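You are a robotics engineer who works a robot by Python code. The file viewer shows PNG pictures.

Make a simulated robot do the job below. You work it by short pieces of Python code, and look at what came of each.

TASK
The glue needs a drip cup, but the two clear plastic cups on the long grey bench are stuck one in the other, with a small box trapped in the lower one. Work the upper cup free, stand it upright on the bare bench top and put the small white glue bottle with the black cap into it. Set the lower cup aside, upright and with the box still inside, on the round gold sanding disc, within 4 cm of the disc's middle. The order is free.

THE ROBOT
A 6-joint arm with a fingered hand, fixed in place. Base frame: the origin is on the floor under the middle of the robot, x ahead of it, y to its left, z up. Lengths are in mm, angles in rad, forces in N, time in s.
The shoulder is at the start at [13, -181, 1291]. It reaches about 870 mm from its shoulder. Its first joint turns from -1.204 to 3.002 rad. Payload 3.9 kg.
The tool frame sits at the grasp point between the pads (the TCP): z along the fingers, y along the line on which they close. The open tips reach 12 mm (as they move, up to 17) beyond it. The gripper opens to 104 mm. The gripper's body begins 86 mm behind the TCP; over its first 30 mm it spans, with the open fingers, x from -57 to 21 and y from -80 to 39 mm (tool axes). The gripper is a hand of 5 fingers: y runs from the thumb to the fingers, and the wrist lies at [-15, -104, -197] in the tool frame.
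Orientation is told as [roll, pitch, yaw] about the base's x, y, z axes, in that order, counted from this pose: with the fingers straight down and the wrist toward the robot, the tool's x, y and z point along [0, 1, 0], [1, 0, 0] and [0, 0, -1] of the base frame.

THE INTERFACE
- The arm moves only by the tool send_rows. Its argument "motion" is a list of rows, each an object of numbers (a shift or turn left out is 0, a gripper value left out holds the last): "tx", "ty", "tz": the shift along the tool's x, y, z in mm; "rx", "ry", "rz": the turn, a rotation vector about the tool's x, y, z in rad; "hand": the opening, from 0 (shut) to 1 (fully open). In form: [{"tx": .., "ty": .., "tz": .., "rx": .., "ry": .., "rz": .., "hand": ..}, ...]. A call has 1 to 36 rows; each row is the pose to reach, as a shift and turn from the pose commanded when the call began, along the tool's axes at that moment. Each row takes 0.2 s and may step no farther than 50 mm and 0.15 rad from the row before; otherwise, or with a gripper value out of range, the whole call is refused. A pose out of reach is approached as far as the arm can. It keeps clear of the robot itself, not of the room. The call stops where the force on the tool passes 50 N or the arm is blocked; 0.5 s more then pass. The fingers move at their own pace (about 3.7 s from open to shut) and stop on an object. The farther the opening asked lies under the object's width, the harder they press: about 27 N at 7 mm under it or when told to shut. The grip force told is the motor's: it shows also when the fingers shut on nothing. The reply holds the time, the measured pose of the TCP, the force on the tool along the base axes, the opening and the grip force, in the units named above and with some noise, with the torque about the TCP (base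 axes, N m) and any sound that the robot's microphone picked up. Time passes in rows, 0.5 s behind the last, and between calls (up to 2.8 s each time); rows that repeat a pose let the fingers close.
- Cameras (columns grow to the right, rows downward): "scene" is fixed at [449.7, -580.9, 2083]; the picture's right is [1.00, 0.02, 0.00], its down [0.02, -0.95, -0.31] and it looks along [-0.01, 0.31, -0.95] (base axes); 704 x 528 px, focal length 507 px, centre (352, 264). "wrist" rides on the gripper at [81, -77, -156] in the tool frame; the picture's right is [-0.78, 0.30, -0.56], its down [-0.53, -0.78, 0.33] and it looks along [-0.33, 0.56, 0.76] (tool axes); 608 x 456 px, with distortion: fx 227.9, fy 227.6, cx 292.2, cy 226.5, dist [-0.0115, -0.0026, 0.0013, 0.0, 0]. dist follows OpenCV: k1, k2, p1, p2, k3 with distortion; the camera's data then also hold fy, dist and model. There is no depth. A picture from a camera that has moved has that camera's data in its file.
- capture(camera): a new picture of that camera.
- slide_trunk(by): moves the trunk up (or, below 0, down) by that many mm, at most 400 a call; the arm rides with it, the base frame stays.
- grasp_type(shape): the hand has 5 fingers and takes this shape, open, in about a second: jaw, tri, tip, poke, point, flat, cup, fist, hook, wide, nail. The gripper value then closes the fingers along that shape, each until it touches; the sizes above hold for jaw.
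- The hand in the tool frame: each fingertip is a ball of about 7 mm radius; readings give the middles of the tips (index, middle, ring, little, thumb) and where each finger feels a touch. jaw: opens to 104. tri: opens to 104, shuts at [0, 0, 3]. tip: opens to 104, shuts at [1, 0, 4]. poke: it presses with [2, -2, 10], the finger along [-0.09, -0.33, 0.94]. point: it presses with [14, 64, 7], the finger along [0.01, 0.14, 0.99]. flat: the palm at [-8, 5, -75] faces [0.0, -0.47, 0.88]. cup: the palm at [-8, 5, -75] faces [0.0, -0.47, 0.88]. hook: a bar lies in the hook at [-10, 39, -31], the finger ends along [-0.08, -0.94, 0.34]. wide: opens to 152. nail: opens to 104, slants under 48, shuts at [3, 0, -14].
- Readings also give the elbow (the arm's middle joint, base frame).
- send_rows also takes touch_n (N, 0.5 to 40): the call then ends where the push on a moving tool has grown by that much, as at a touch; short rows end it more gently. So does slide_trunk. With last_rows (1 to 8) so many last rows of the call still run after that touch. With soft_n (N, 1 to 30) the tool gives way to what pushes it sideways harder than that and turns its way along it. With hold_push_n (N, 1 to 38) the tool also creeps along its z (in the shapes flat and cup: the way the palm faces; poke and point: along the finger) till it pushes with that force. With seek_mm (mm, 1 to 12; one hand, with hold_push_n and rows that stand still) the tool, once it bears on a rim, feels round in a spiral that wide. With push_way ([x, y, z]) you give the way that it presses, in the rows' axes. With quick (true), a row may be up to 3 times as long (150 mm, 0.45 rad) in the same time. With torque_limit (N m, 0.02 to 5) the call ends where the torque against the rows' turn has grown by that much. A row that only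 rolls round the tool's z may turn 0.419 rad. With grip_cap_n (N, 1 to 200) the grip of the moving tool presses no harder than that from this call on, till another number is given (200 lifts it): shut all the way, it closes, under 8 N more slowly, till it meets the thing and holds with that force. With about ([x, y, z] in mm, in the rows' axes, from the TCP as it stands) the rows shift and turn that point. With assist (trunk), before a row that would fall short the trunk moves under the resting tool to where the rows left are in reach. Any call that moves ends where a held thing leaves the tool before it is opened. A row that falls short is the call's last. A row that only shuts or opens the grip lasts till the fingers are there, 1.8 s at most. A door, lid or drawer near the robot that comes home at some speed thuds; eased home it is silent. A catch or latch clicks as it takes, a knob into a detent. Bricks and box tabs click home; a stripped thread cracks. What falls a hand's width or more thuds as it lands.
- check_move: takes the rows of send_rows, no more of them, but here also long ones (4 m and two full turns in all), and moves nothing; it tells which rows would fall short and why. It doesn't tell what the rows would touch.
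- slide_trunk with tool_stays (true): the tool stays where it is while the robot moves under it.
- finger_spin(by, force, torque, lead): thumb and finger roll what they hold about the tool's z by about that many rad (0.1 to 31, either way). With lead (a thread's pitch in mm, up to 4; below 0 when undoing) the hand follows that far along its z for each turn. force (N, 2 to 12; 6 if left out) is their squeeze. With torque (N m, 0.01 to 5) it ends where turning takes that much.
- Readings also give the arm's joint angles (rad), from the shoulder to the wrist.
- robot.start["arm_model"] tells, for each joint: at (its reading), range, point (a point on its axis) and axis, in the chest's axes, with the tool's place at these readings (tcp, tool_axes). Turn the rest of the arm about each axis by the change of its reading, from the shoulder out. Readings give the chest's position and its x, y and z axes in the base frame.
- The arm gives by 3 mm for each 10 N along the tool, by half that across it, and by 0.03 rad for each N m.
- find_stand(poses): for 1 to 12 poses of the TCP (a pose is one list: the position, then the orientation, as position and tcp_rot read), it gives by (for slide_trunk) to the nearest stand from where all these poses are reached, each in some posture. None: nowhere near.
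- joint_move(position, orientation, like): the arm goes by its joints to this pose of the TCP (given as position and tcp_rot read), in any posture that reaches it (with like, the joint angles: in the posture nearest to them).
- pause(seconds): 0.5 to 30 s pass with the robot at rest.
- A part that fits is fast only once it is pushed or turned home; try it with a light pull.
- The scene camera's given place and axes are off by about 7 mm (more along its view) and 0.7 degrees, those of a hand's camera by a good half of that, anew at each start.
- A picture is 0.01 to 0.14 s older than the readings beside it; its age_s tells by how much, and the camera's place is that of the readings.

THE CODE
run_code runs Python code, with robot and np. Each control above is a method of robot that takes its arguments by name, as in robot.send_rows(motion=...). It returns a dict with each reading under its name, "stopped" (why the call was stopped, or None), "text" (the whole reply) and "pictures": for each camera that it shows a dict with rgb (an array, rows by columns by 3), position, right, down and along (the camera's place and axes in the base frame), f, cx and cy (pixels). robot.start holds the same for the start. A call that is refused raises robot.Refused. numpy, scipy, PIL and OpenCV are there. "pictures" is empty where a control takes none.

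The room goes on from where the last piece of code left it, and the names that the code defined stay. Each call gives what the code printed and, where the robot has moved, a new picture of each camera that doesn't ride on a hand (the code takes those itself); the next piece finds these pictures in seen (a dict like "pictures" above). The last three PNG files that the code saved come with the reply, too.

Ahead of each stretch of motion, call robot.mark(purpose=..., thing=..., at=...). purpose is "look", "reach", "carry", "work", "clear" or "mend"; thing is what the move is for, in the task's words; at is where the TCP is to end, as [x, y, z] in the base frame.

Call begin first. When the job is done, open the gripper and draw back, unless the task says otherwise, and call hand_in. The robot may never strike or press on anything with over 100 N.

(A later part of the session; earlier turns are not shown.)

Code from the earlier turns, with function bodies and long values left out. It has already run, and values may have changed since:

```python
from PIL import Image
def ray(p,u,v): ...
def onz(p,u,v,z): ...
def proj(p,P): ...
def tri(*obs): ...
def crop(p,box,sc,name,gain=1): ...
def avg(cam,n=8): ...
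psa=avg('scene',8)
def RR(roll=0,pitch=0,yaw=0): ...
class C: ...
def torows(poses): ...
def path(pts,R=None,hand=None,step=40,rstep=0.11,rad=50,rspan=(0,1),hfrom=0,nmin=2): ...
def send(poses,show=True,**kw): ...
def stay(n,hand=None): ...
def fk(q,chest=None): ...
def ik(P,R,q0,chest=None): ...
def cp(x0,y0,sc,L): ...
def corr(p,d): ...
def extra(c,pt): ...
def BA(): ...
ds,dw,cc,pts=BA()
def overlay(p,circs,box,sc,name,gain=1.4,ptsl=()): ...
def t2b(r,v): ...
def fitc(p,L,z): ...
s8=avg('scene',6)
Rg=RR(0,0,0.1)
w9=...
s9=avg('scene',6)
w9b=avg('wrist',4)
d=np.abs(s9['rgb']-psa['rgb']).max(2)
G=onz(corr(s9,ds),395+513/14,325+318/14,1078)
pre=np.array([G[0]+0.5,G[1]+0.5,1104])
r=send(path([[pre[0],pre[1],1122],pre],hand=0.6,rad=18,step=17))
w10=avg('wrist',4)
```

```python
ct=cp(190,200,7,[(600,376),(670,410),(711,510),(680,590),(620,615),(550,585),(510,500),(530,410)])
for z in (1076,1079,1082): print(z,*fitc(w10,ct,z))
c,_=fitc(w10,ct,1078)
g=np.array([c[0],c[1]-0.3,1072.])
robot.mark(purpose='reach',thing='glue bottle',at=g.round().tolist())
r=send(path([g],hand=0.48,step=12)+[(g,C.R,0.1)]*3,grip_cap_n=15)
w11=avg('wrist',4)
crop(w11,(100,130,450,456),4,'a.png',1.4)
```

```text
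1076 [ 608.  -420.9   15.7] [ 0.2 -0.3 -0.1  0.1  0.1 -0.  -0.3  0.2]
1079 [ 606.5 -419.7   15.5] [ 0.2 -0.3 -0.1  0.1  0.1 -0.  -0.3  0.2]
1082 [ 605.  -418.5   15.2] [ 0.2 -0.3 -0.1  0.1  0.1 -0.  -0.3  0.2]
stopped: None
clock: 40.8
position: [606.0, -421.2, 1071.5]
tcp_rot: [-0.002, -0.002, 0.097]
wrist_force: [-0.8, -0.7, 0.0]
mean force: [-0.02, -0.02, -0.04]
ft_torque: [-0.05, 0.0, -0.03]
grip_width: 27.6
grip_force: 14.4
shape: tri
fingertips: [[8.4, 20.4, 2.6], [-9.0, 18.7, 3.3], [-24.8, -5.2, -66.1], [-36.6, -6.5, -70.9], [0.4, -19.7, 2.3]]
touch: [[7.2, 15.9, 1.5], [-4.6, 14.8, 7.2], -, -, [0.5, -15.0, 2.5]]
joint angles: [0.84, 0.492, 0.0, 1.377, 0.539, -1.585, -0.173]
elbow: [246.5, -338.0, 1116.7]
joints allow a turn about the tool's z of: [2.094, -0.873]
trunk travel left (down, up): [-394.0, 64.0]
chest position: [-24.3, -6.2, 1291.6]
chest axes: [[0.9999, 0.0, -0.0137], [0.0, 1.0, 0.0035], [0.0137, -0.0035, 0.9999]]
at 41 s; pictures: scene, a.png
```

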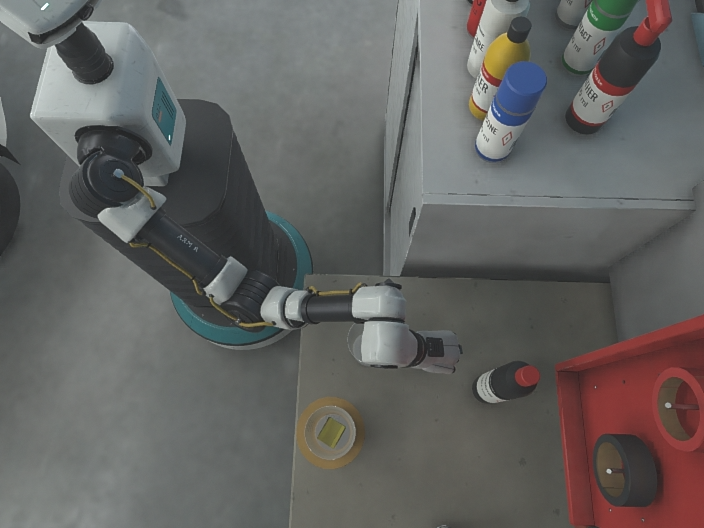

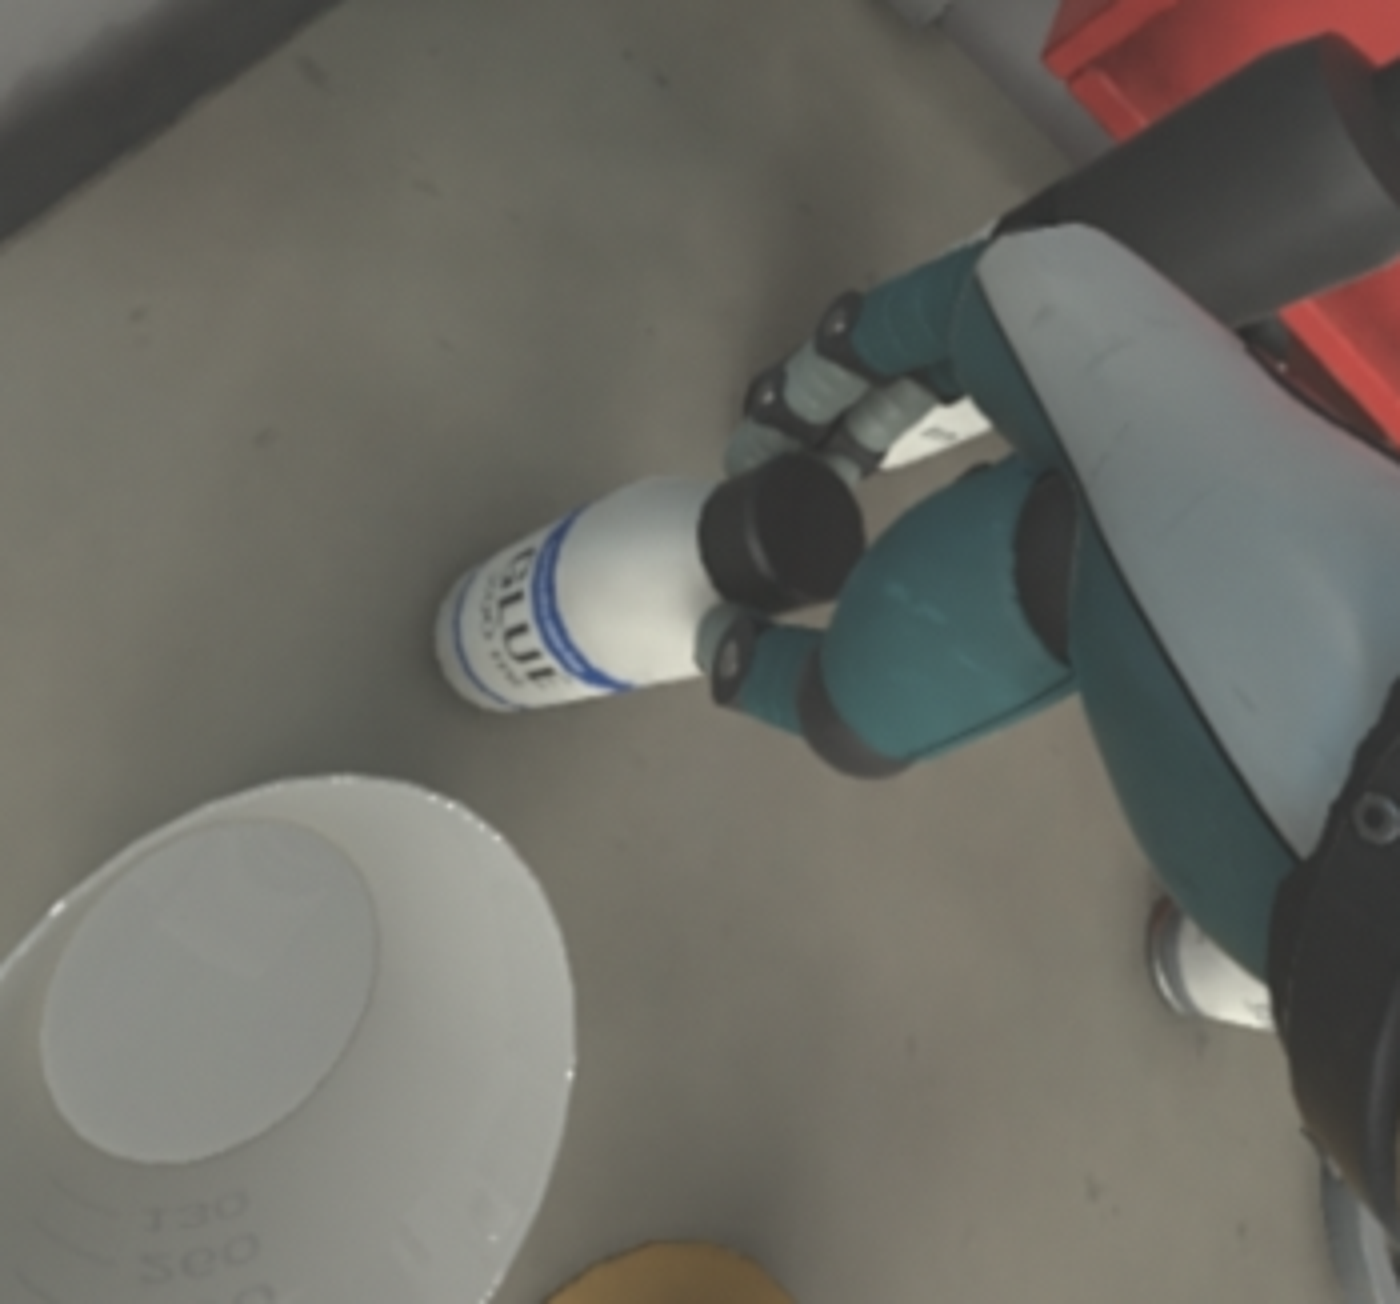

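```python
rim11=cp(100,130,4,[(340,773),(450,797),(530,875),(576,1030),(555,1170),(490,1295),(52,905),(200,808)])
for z in (1029,1032,1035): print(z,*fitc(w11,rim11,z))
b,_=fitc(w11,cp(100,130,4,[(255,817),(345,858),(381,950),(330,1075),(165,1164),(65,1120),(41,1035),(110,885)]),916); print(b,_)
K=np.array([b[0]+1.0,b[1]+0.3])
pp=path([[C.p[0],C.p[1],1214],[K[0],K[1],1212]],rad=32,step=22)
ck=robot.check_move(motion=torows(pp+[(np.r_[K,1060],C.R,None)]))['text']; print(len(pp),ck)
if ck.startswith('every') and np.linalg.norm(K-[490,-401])<8:
    robot.mark(purpose='carry',thing='glue bottle',at=[round(K[0]),round(K[1]),1075])
    r=send(pp)
    w12=avg('wrist',4)
    crop(w12,(150,210,330,360),7,'a.png',1.5)
```

```text
1029 [ 490.5 -401.3   50.4] [ 0.2  0.3 -0.6  0.1  0.6 -0.4  0.2 -0.3]
1032 [ 490.9 -400.4   49.7] [ 0.2  0.3 -0.6  0.1  0.6 -0.4  0.2 -0.3]
1035 [ 491.3 -399.6   48.9] [ 0.2  0.3 -0.6  0.1  0.6 -0.4  0.2 -0.3]
[ 491.3 -400.4   38.5] [ 0.5 -0.9  0.4  0.1 -0.1  0.  -0.2  0.2]
15 every row is in reach
fingertips at the last pose, as now bent (base frame): [[510.0, -389.0, 1058.0], [510.0, -407.0, 1058.0], [488.0, -425.0, 1127.0], [488.0, -437.0, 1132.0], [471.0, -402.0, 1059.0]]
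stopped: None
clock: 44.5
position: [490.8, -401.4, 1212.9]
tcp_rot: [-0.002, -0.002, 0.097]
wrist_force: [0.7, -0.3, -1.6]
ft_torque: [0.02, 0.0, -0.01]
grip_width: 27.3
grip_force: 15.0
shape: tri
fingertips: [[8.8, 19.8, 4.4], [-8.8, 18.2, 2.9], [-24.9, -4.1, -65.9], [-36.6, -6.5, -70.9], [0.4, -19.7, 2.3]]
touch: [[7.1, 15.9, 2.5], [-5.6, 15.0, 6.7], -, -, [-1.0, -15.0, 1.7]]
joint angles: [0.84, 0.768, 0.0, 1.908, 0.901, -1.972, 0.195]
elbow: [207.8, -412.8, 1153.7]
joints allow a turn about the tool's z of: [0.0, -0.698]
trunk travel left (down, up): [-394.0, 64.0]
chest position: [-25.1, -4.9, 1289.1]
chest axes: [[0.9999, 0.0, -0.0131], [0.0, 1.0, 0.0037], [0.0131, -0.0037, 0.9999]]
at 44 s; pictures: scene, a.png
```

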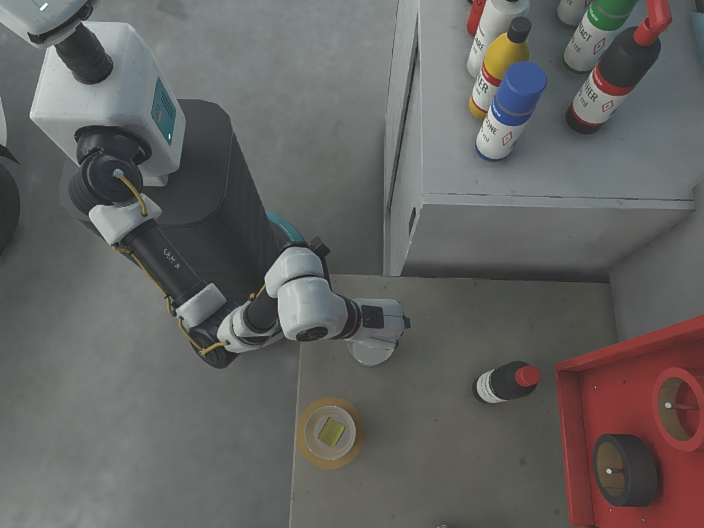

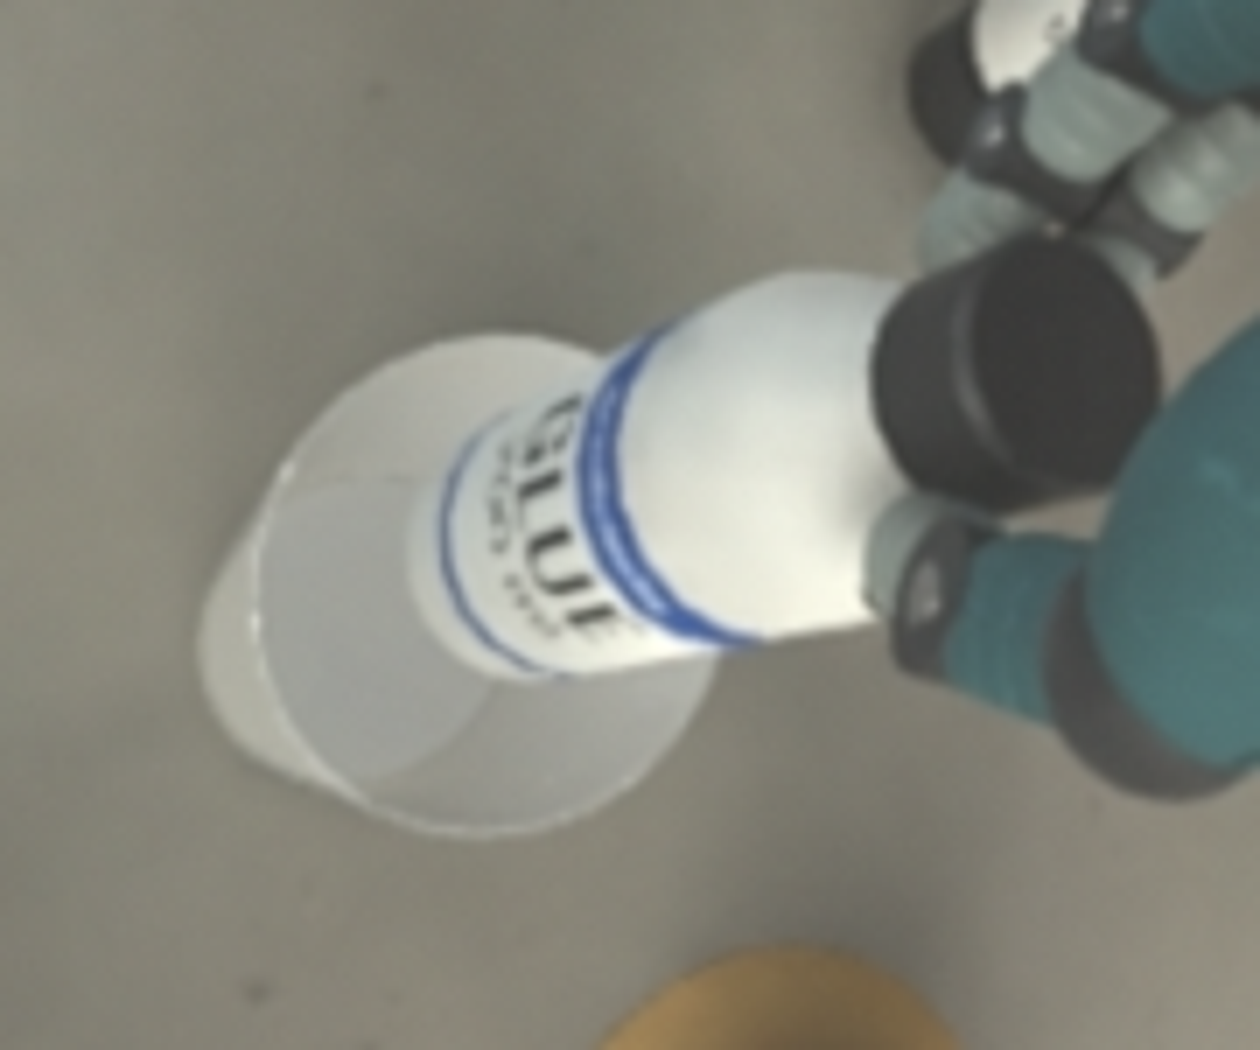

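```python
a,e1=fitc(w12,cp(150,210,7,[(500,331),(370,372),(282,465),(249,620),(290,745),(370,812),(480,840),(630,788),(712,675)]),1032)
b,e2=fitc(w12,cp(150,210,7,[(407,555),(425,625),(470,667),(520,683),(422,490)]),1054)
print(a,e1,b,e2)
if np.linalg.norm(a[:2]-b[:2])<6:
    K=C.p[:2]+(a[:2]-b[:2])*0.7
    robot.mark(purpose='carry',thing='glue bottle',at=[round(K[0]),round(K[1]),1074])
    r=send(path([np.r_[K,1084]],step=20))
    if r['stopped'] is None and r['wrist_force'][2]<1.5:
        r=send([(np.r_[K,1084-2.5*i],C.R,None) for i in range(1,9)],touch_n=2.5)
    w13=avg('wrist',4)
    crop(w13,(150,190,350,370),6,'a.png',1.5)
```

```text
[ 492.1 -399.8   50.2] [ 0.3 -0.1 -0.1 -0.4  0.3 -0.1  0.1  0.3 -0.4] [ 493.3 -397.3   25.2] [-0.1  0.1 -0.1  0.   0. ]
stopped: None
clock: 47.1
position: [489.1, -401.7, 1084.7]
tcp_rot: [-0.002, -0.003, 0.097]
wrist_force: [0.0, 0.4, -1.9]
ft_torque: [0.0, 0.01, 0.02]
grip_width: 27.3
grip_force: 14.7
shape: tri
fingertips: [[8.8, 19.8, 4.4], [-8.8, 18.2, 2.9], [-24.9, -4.1, -65.9], [-36.6, -6.5, -70.9], [0.4, -19.7, 2.3]]
touch: [[6.7, 15.9, 2.7], [-5.0, 15.6, 6.4], -, -, [0.5, -14.8, 1.9]]
joint angles: [0.417, 0.867, 0.0, 1.977, 0.887, -1.583, 0.227]
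elbow: [124.4, -433.3, 1108.6]
joints allow a turn about the tool's z of: [1.047, -1.047]
trunk travel left (down, up): [-394.0, 64.0]
chest position: [-25.6, -5.0, 1289.1]
chest axes: [[0.9999, 0.0, -0.0127], [0.0, 1.0, 0.0038], [0.0127, -0.0038, 0.9999]]
stopped: stopped in row 6: the force on the tool changed by as much as was asked; the commanded pose now lies on the row's line, as far along as the tool got
clock: 48.7
position: [489.3, -400.8, 1075.3]
tcp_rot: [-0.002, -0.003, 0.097]
wrist_force: [0.5, -0.7, 0.1]
ft_torque: [0.0, 0.02, 0.0]
grip_width: 27.3
grip_force: 15.3
shape: tri
fingertips: [[9.4, 20.2, 2.7], [-8.8, 18.2, 2.9], [-24.9, -4.1, -65.9], [-36.6, -6.5, -70.9], [0.4, -19.7, 2.3]]
touch: [[7.0, 16.3, 2.9], [-4.7, 14.3, 6.9], -, -, [0.0, -14.5, 1.3]]
joint angles: [0.4, 0.859, 0.0, 1.972, 0.873, -1.566, 0.22]
elbow: [124.9, -432.5, 1099.1]
joints allow a turn about the tool's z of: [1.222, -1.047]
trunk travel left (down, up): [-394.0, 64.0]
chest position: [-25.4, -5.0, 1290.3]
chest axes: [[0.9999, 0.0, -0.0126], [0.0, 1.0, 0.0037], [0.0126, -0.0037, 0.9999]]
stopped in row 6: the force on the tool changed by as much as was asked; the commanded pose now lies on the row's line, as far along as the tool got
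at 49 s; pictures: scene, a.png
```

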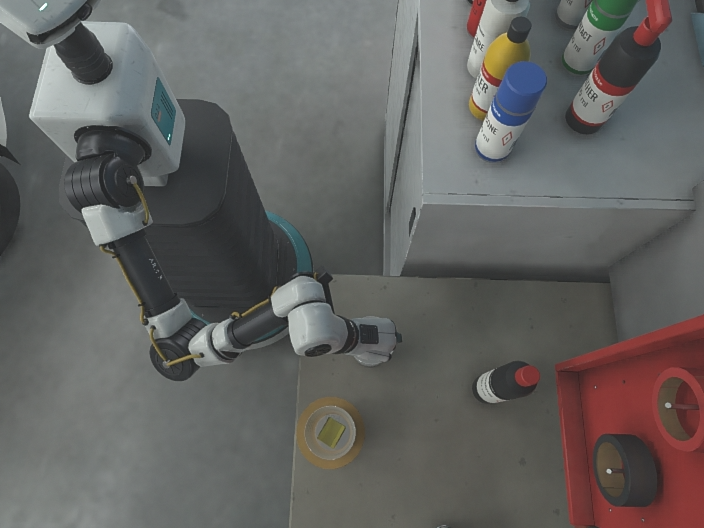

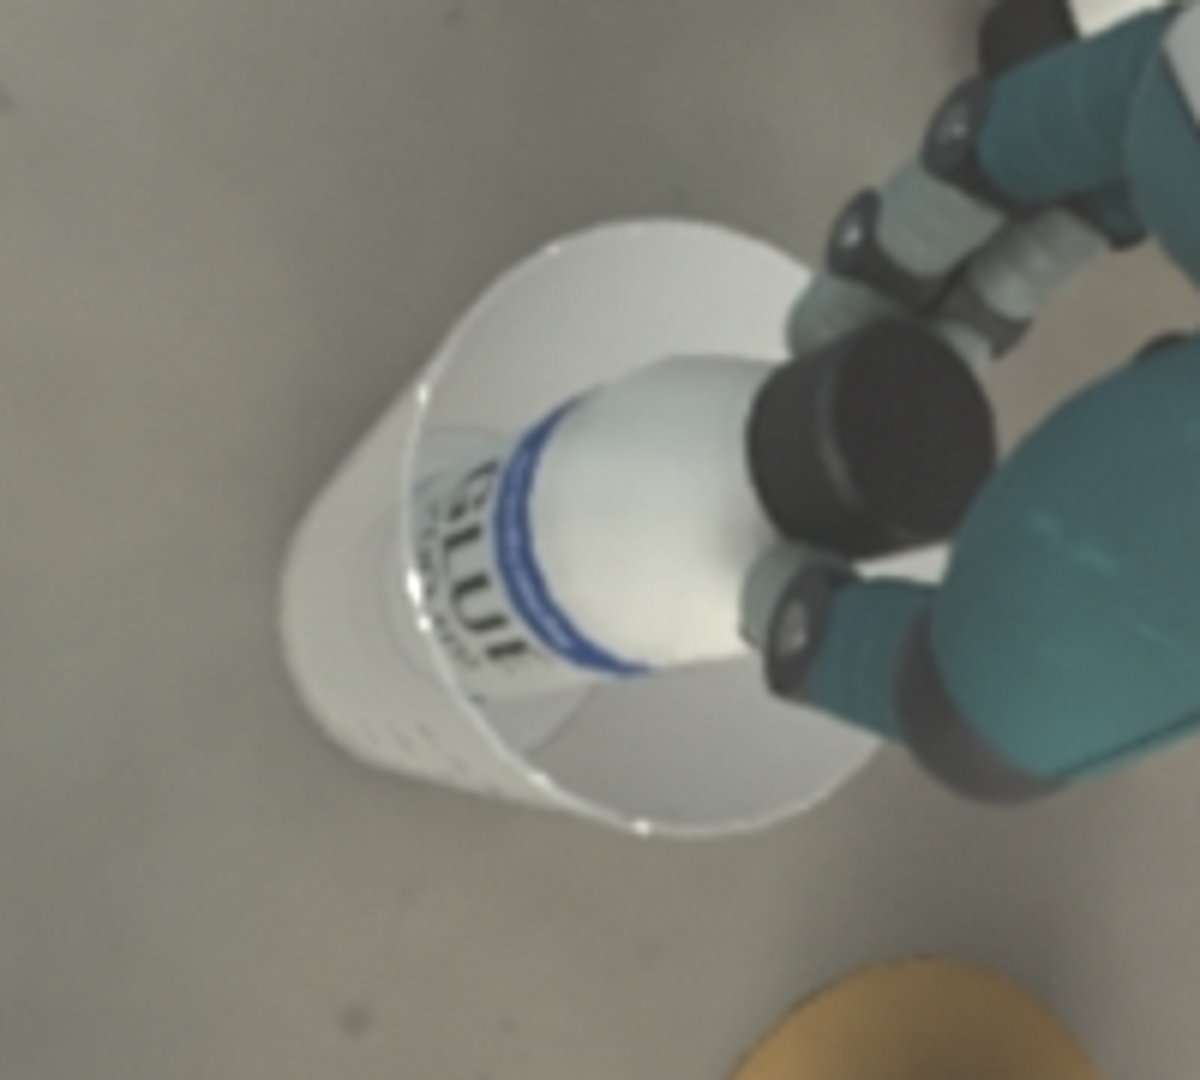

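```python
C.p=np.r_[K,1074.5]; C.R=Rg
end=[545,-375,1240]
pp=path([[K[0],K[1],1135],end],hand=1.0,rad=30,step=28)
ck=robot.check_move(motion=torows(pp))['text']; print(ck)
if ck.startswith('every'):
    robot.mark(purpose='clear',thing='glue bottle',at=end)
    r=send(stay(1,0.55)+pp)
    sf=avg('scene',6); wf=avg('wrist',4)
    crop(sf,(285,300,415,480),6,'a.png',1.4)
    crop(wf,(0,0,608,456),2,'b.png',1.4)
    d=np.abs(sf['rgb']-psa['rgb']).max(2); Image.fromarray(np.clip(d*5,0,255).astype(np.uint8)).save('c.png')
```

```text
would fall short: row 7, 8, 9 (row 7: joint 5 at its end (1 is at the shoulder); short by 6.0 mm and 0.0 rad; another posture of the arm reaches the last pose; with assist the robot looks for a place from which the rows are in reach)
fingertips at the last pose, as now bent (base frame): [[562.0, -364.0, 1238.0], [562.0, -382.0, 1238.0], [542.0, -400.0, 1307.0], [541.0, -412.0, 1312.0], [523.0, -377.0, 1239.0]]
at 49 s; pictures: scene
```

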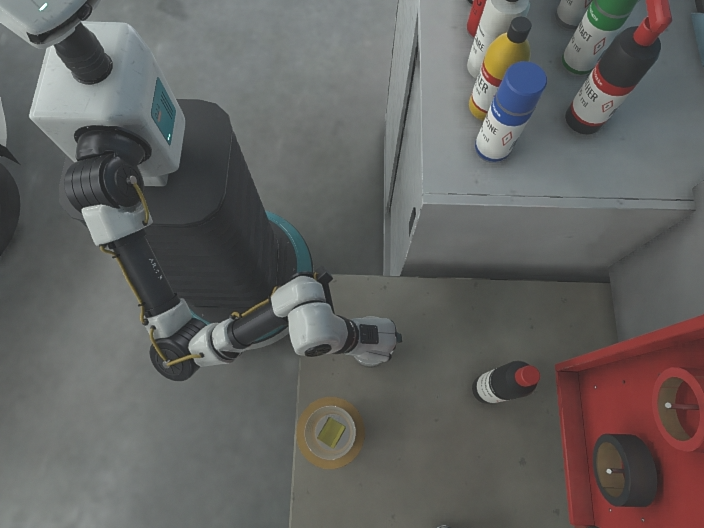

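```python
for end in ([570,-370,1225],[570,-375,1210],[560,-385,1200]):
    pp=path([[K[0],K[1],1135],end],hand=1.0,rad=30,step=28)
    ck=robot.check_move(motion=torows(pp))['text']; print(ck[:100])
    if ck.startswith('every'): break
if ck.startswith('every'):
    robot.mark(purpose='clear',thing='glue bottle',at=end)
    r=send(stay(1,0.55)+pp)
    sf=avg('scene',6); wf=avg('wrist',4)
    crop(sf,(285,300,415,480),6,'a.png',1.4)
    crop(wf,(0,0,608,456),2,'b.png',1.4)
    d=np.abs(sf['rgb']-psa['rgb']).max(2); Image.fromarray(np.clip(d*5,0,255).astype(np.uint8)).save('c.png')
```

```text
every row is in reach
fingertips at the last pose, as now bent (base frame): [[587.0, -359.0, 1223.0
stopped: None
clock: 52.7
position: [567.0, -369.4, 1226.2]
tcp_rot: [-0.002, -0.003, 0.097]
wrist_force: [0.3, -0.5, 0.7]
ft_torque: [0.0, 0.0, -0.02]
grip_width: 97.6
grip_force: 0.0
shape: tri
fingertips: [[9.0, 59.6, 2.2], [-10.0, 59.2, 4.7], [-25.0, -6.3, -55.4], [-36.5, -8.6, -62.0], [0.2, -60.2, 1.1]]
joint angles: [1.086, 0.424, 0.0, 1.58, 0.487, -2.004, -0.051]
elbow: [293.7, -318.4, 1171.5]
joints allow a turn about the tool's z of: [0.873, -0.349]
trunk travel left (down, up): [-394.0, 64.0]
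chest position: [-24.6, -3.3, 1290.6]
chest axes: [[0.9999, 0.0001, -0.0135], [0.0, 1.0, 0.0031], [0.0135, -0.0031, 0.9999]]
at 55 s; pictures: scene, a.png, b.png, c.png
```

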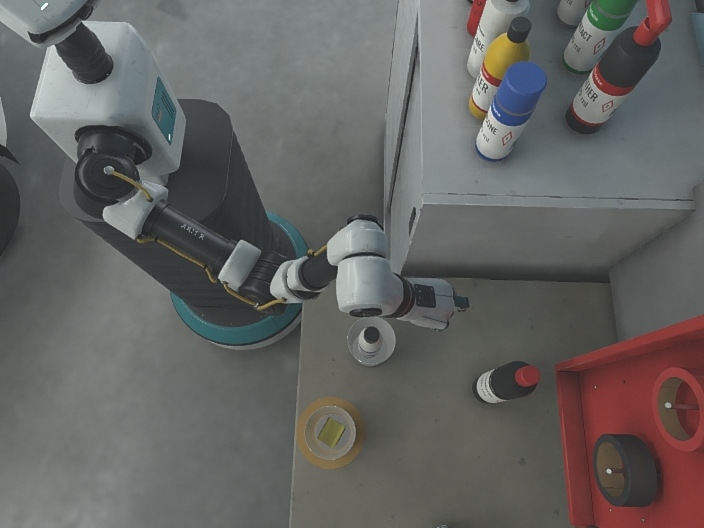

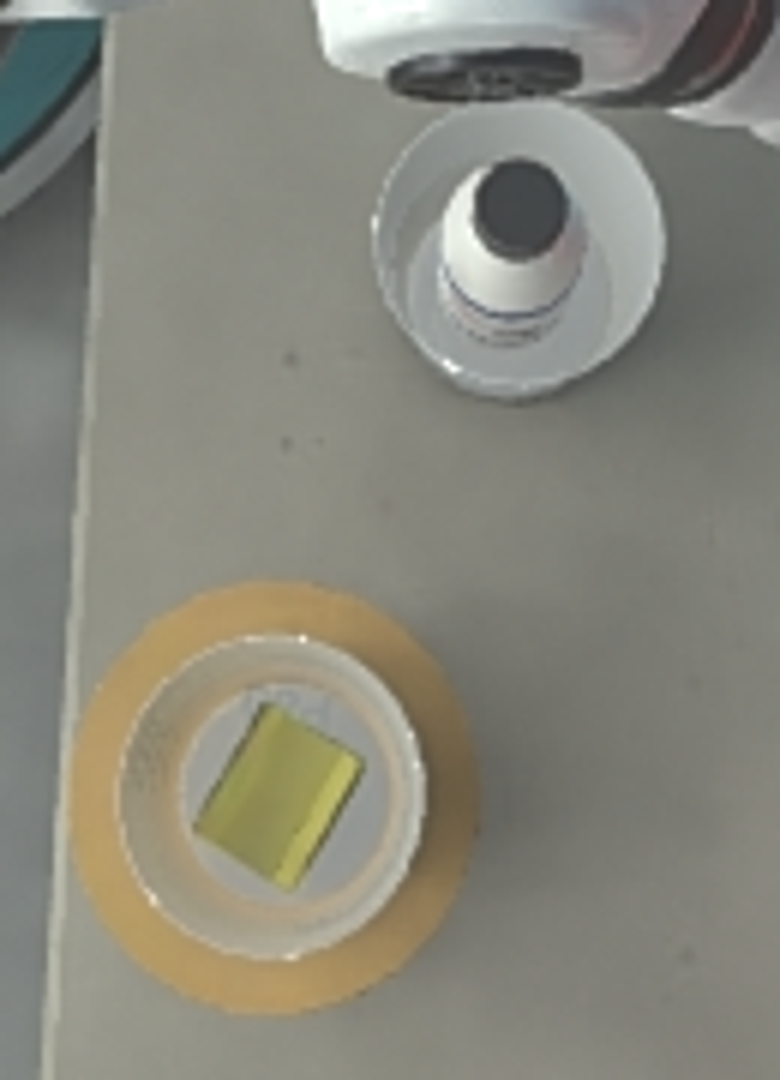

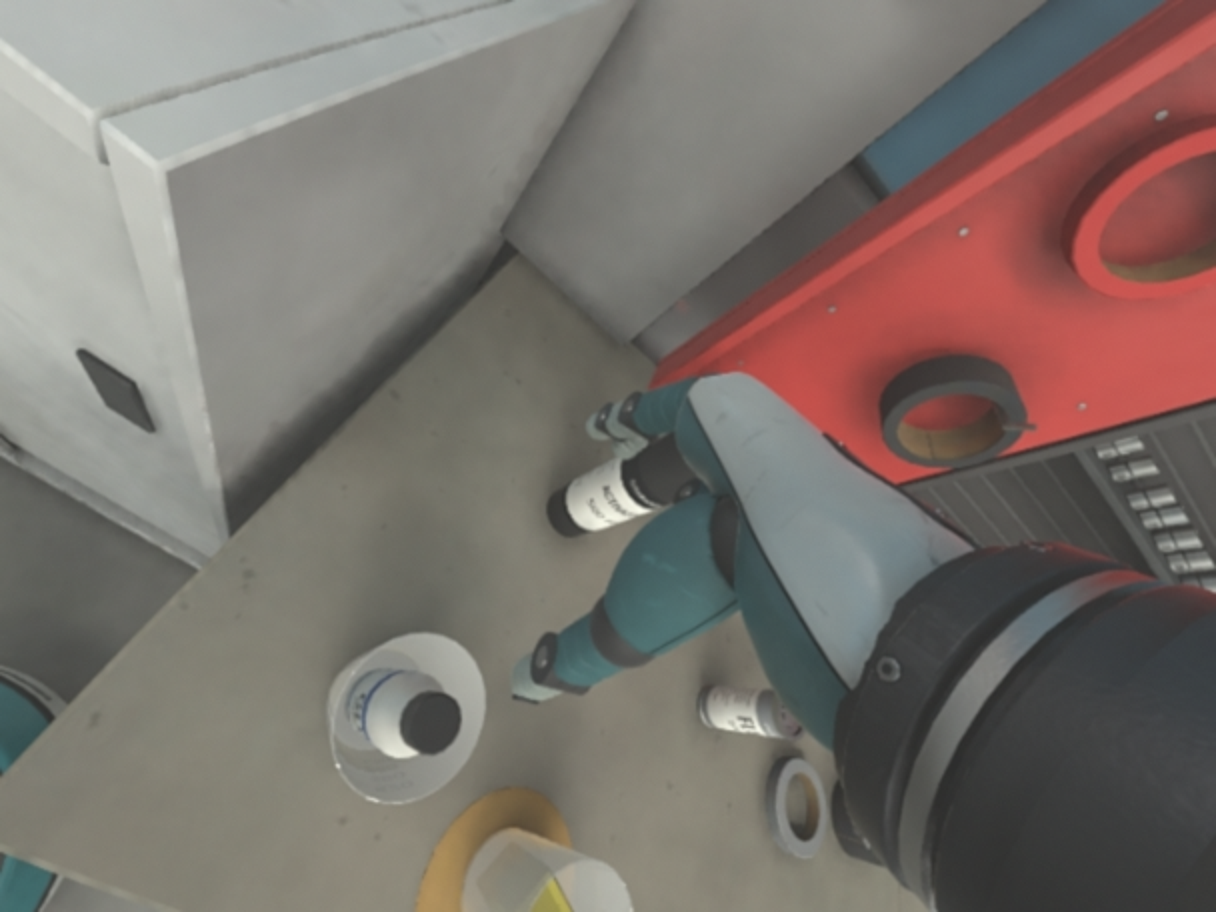

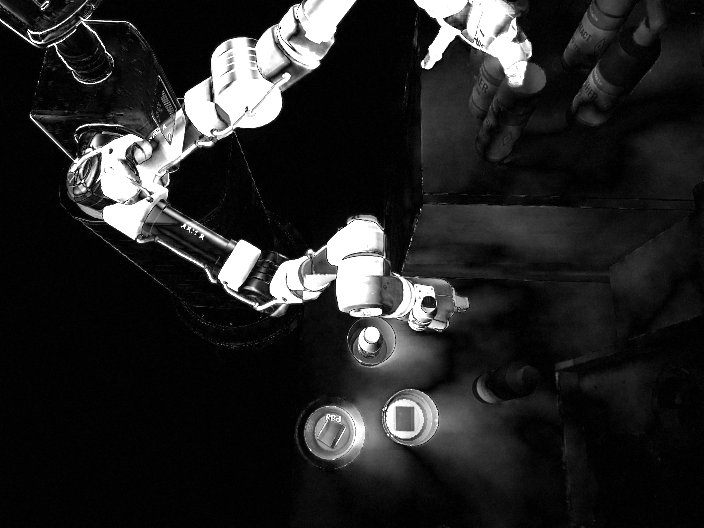

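```python
a,_=fitc(sf,cp(285,300,6,[(275,632),(428,795),(275,961),(117,795),(150,902)]),1033)
b,_=fitc(sf,cp(285,300,6,[(280,580),(483,800),(275,1016),(69,795)]),913)
print(a,b,np.linalg.norm(a[:2]-b[:2]))
print('glue cap',tri((corr(sf,ds),285+522/6,300+206/6),(corr(wf,dw),217.5,361.5)))
```

```text
[ 410.5 -584.9   50.7] [ 407.2 -585.3   75. ] 3.324154027718941
glue cap (array([ 489.28909274, -399.13544791, 1079.47394099]), [0.9480274497685979, 0.9480274497686911])
at 55 s; pictures: none, as the robot has not moved
```

Request:
hand_in()

```text
Handed in.
```

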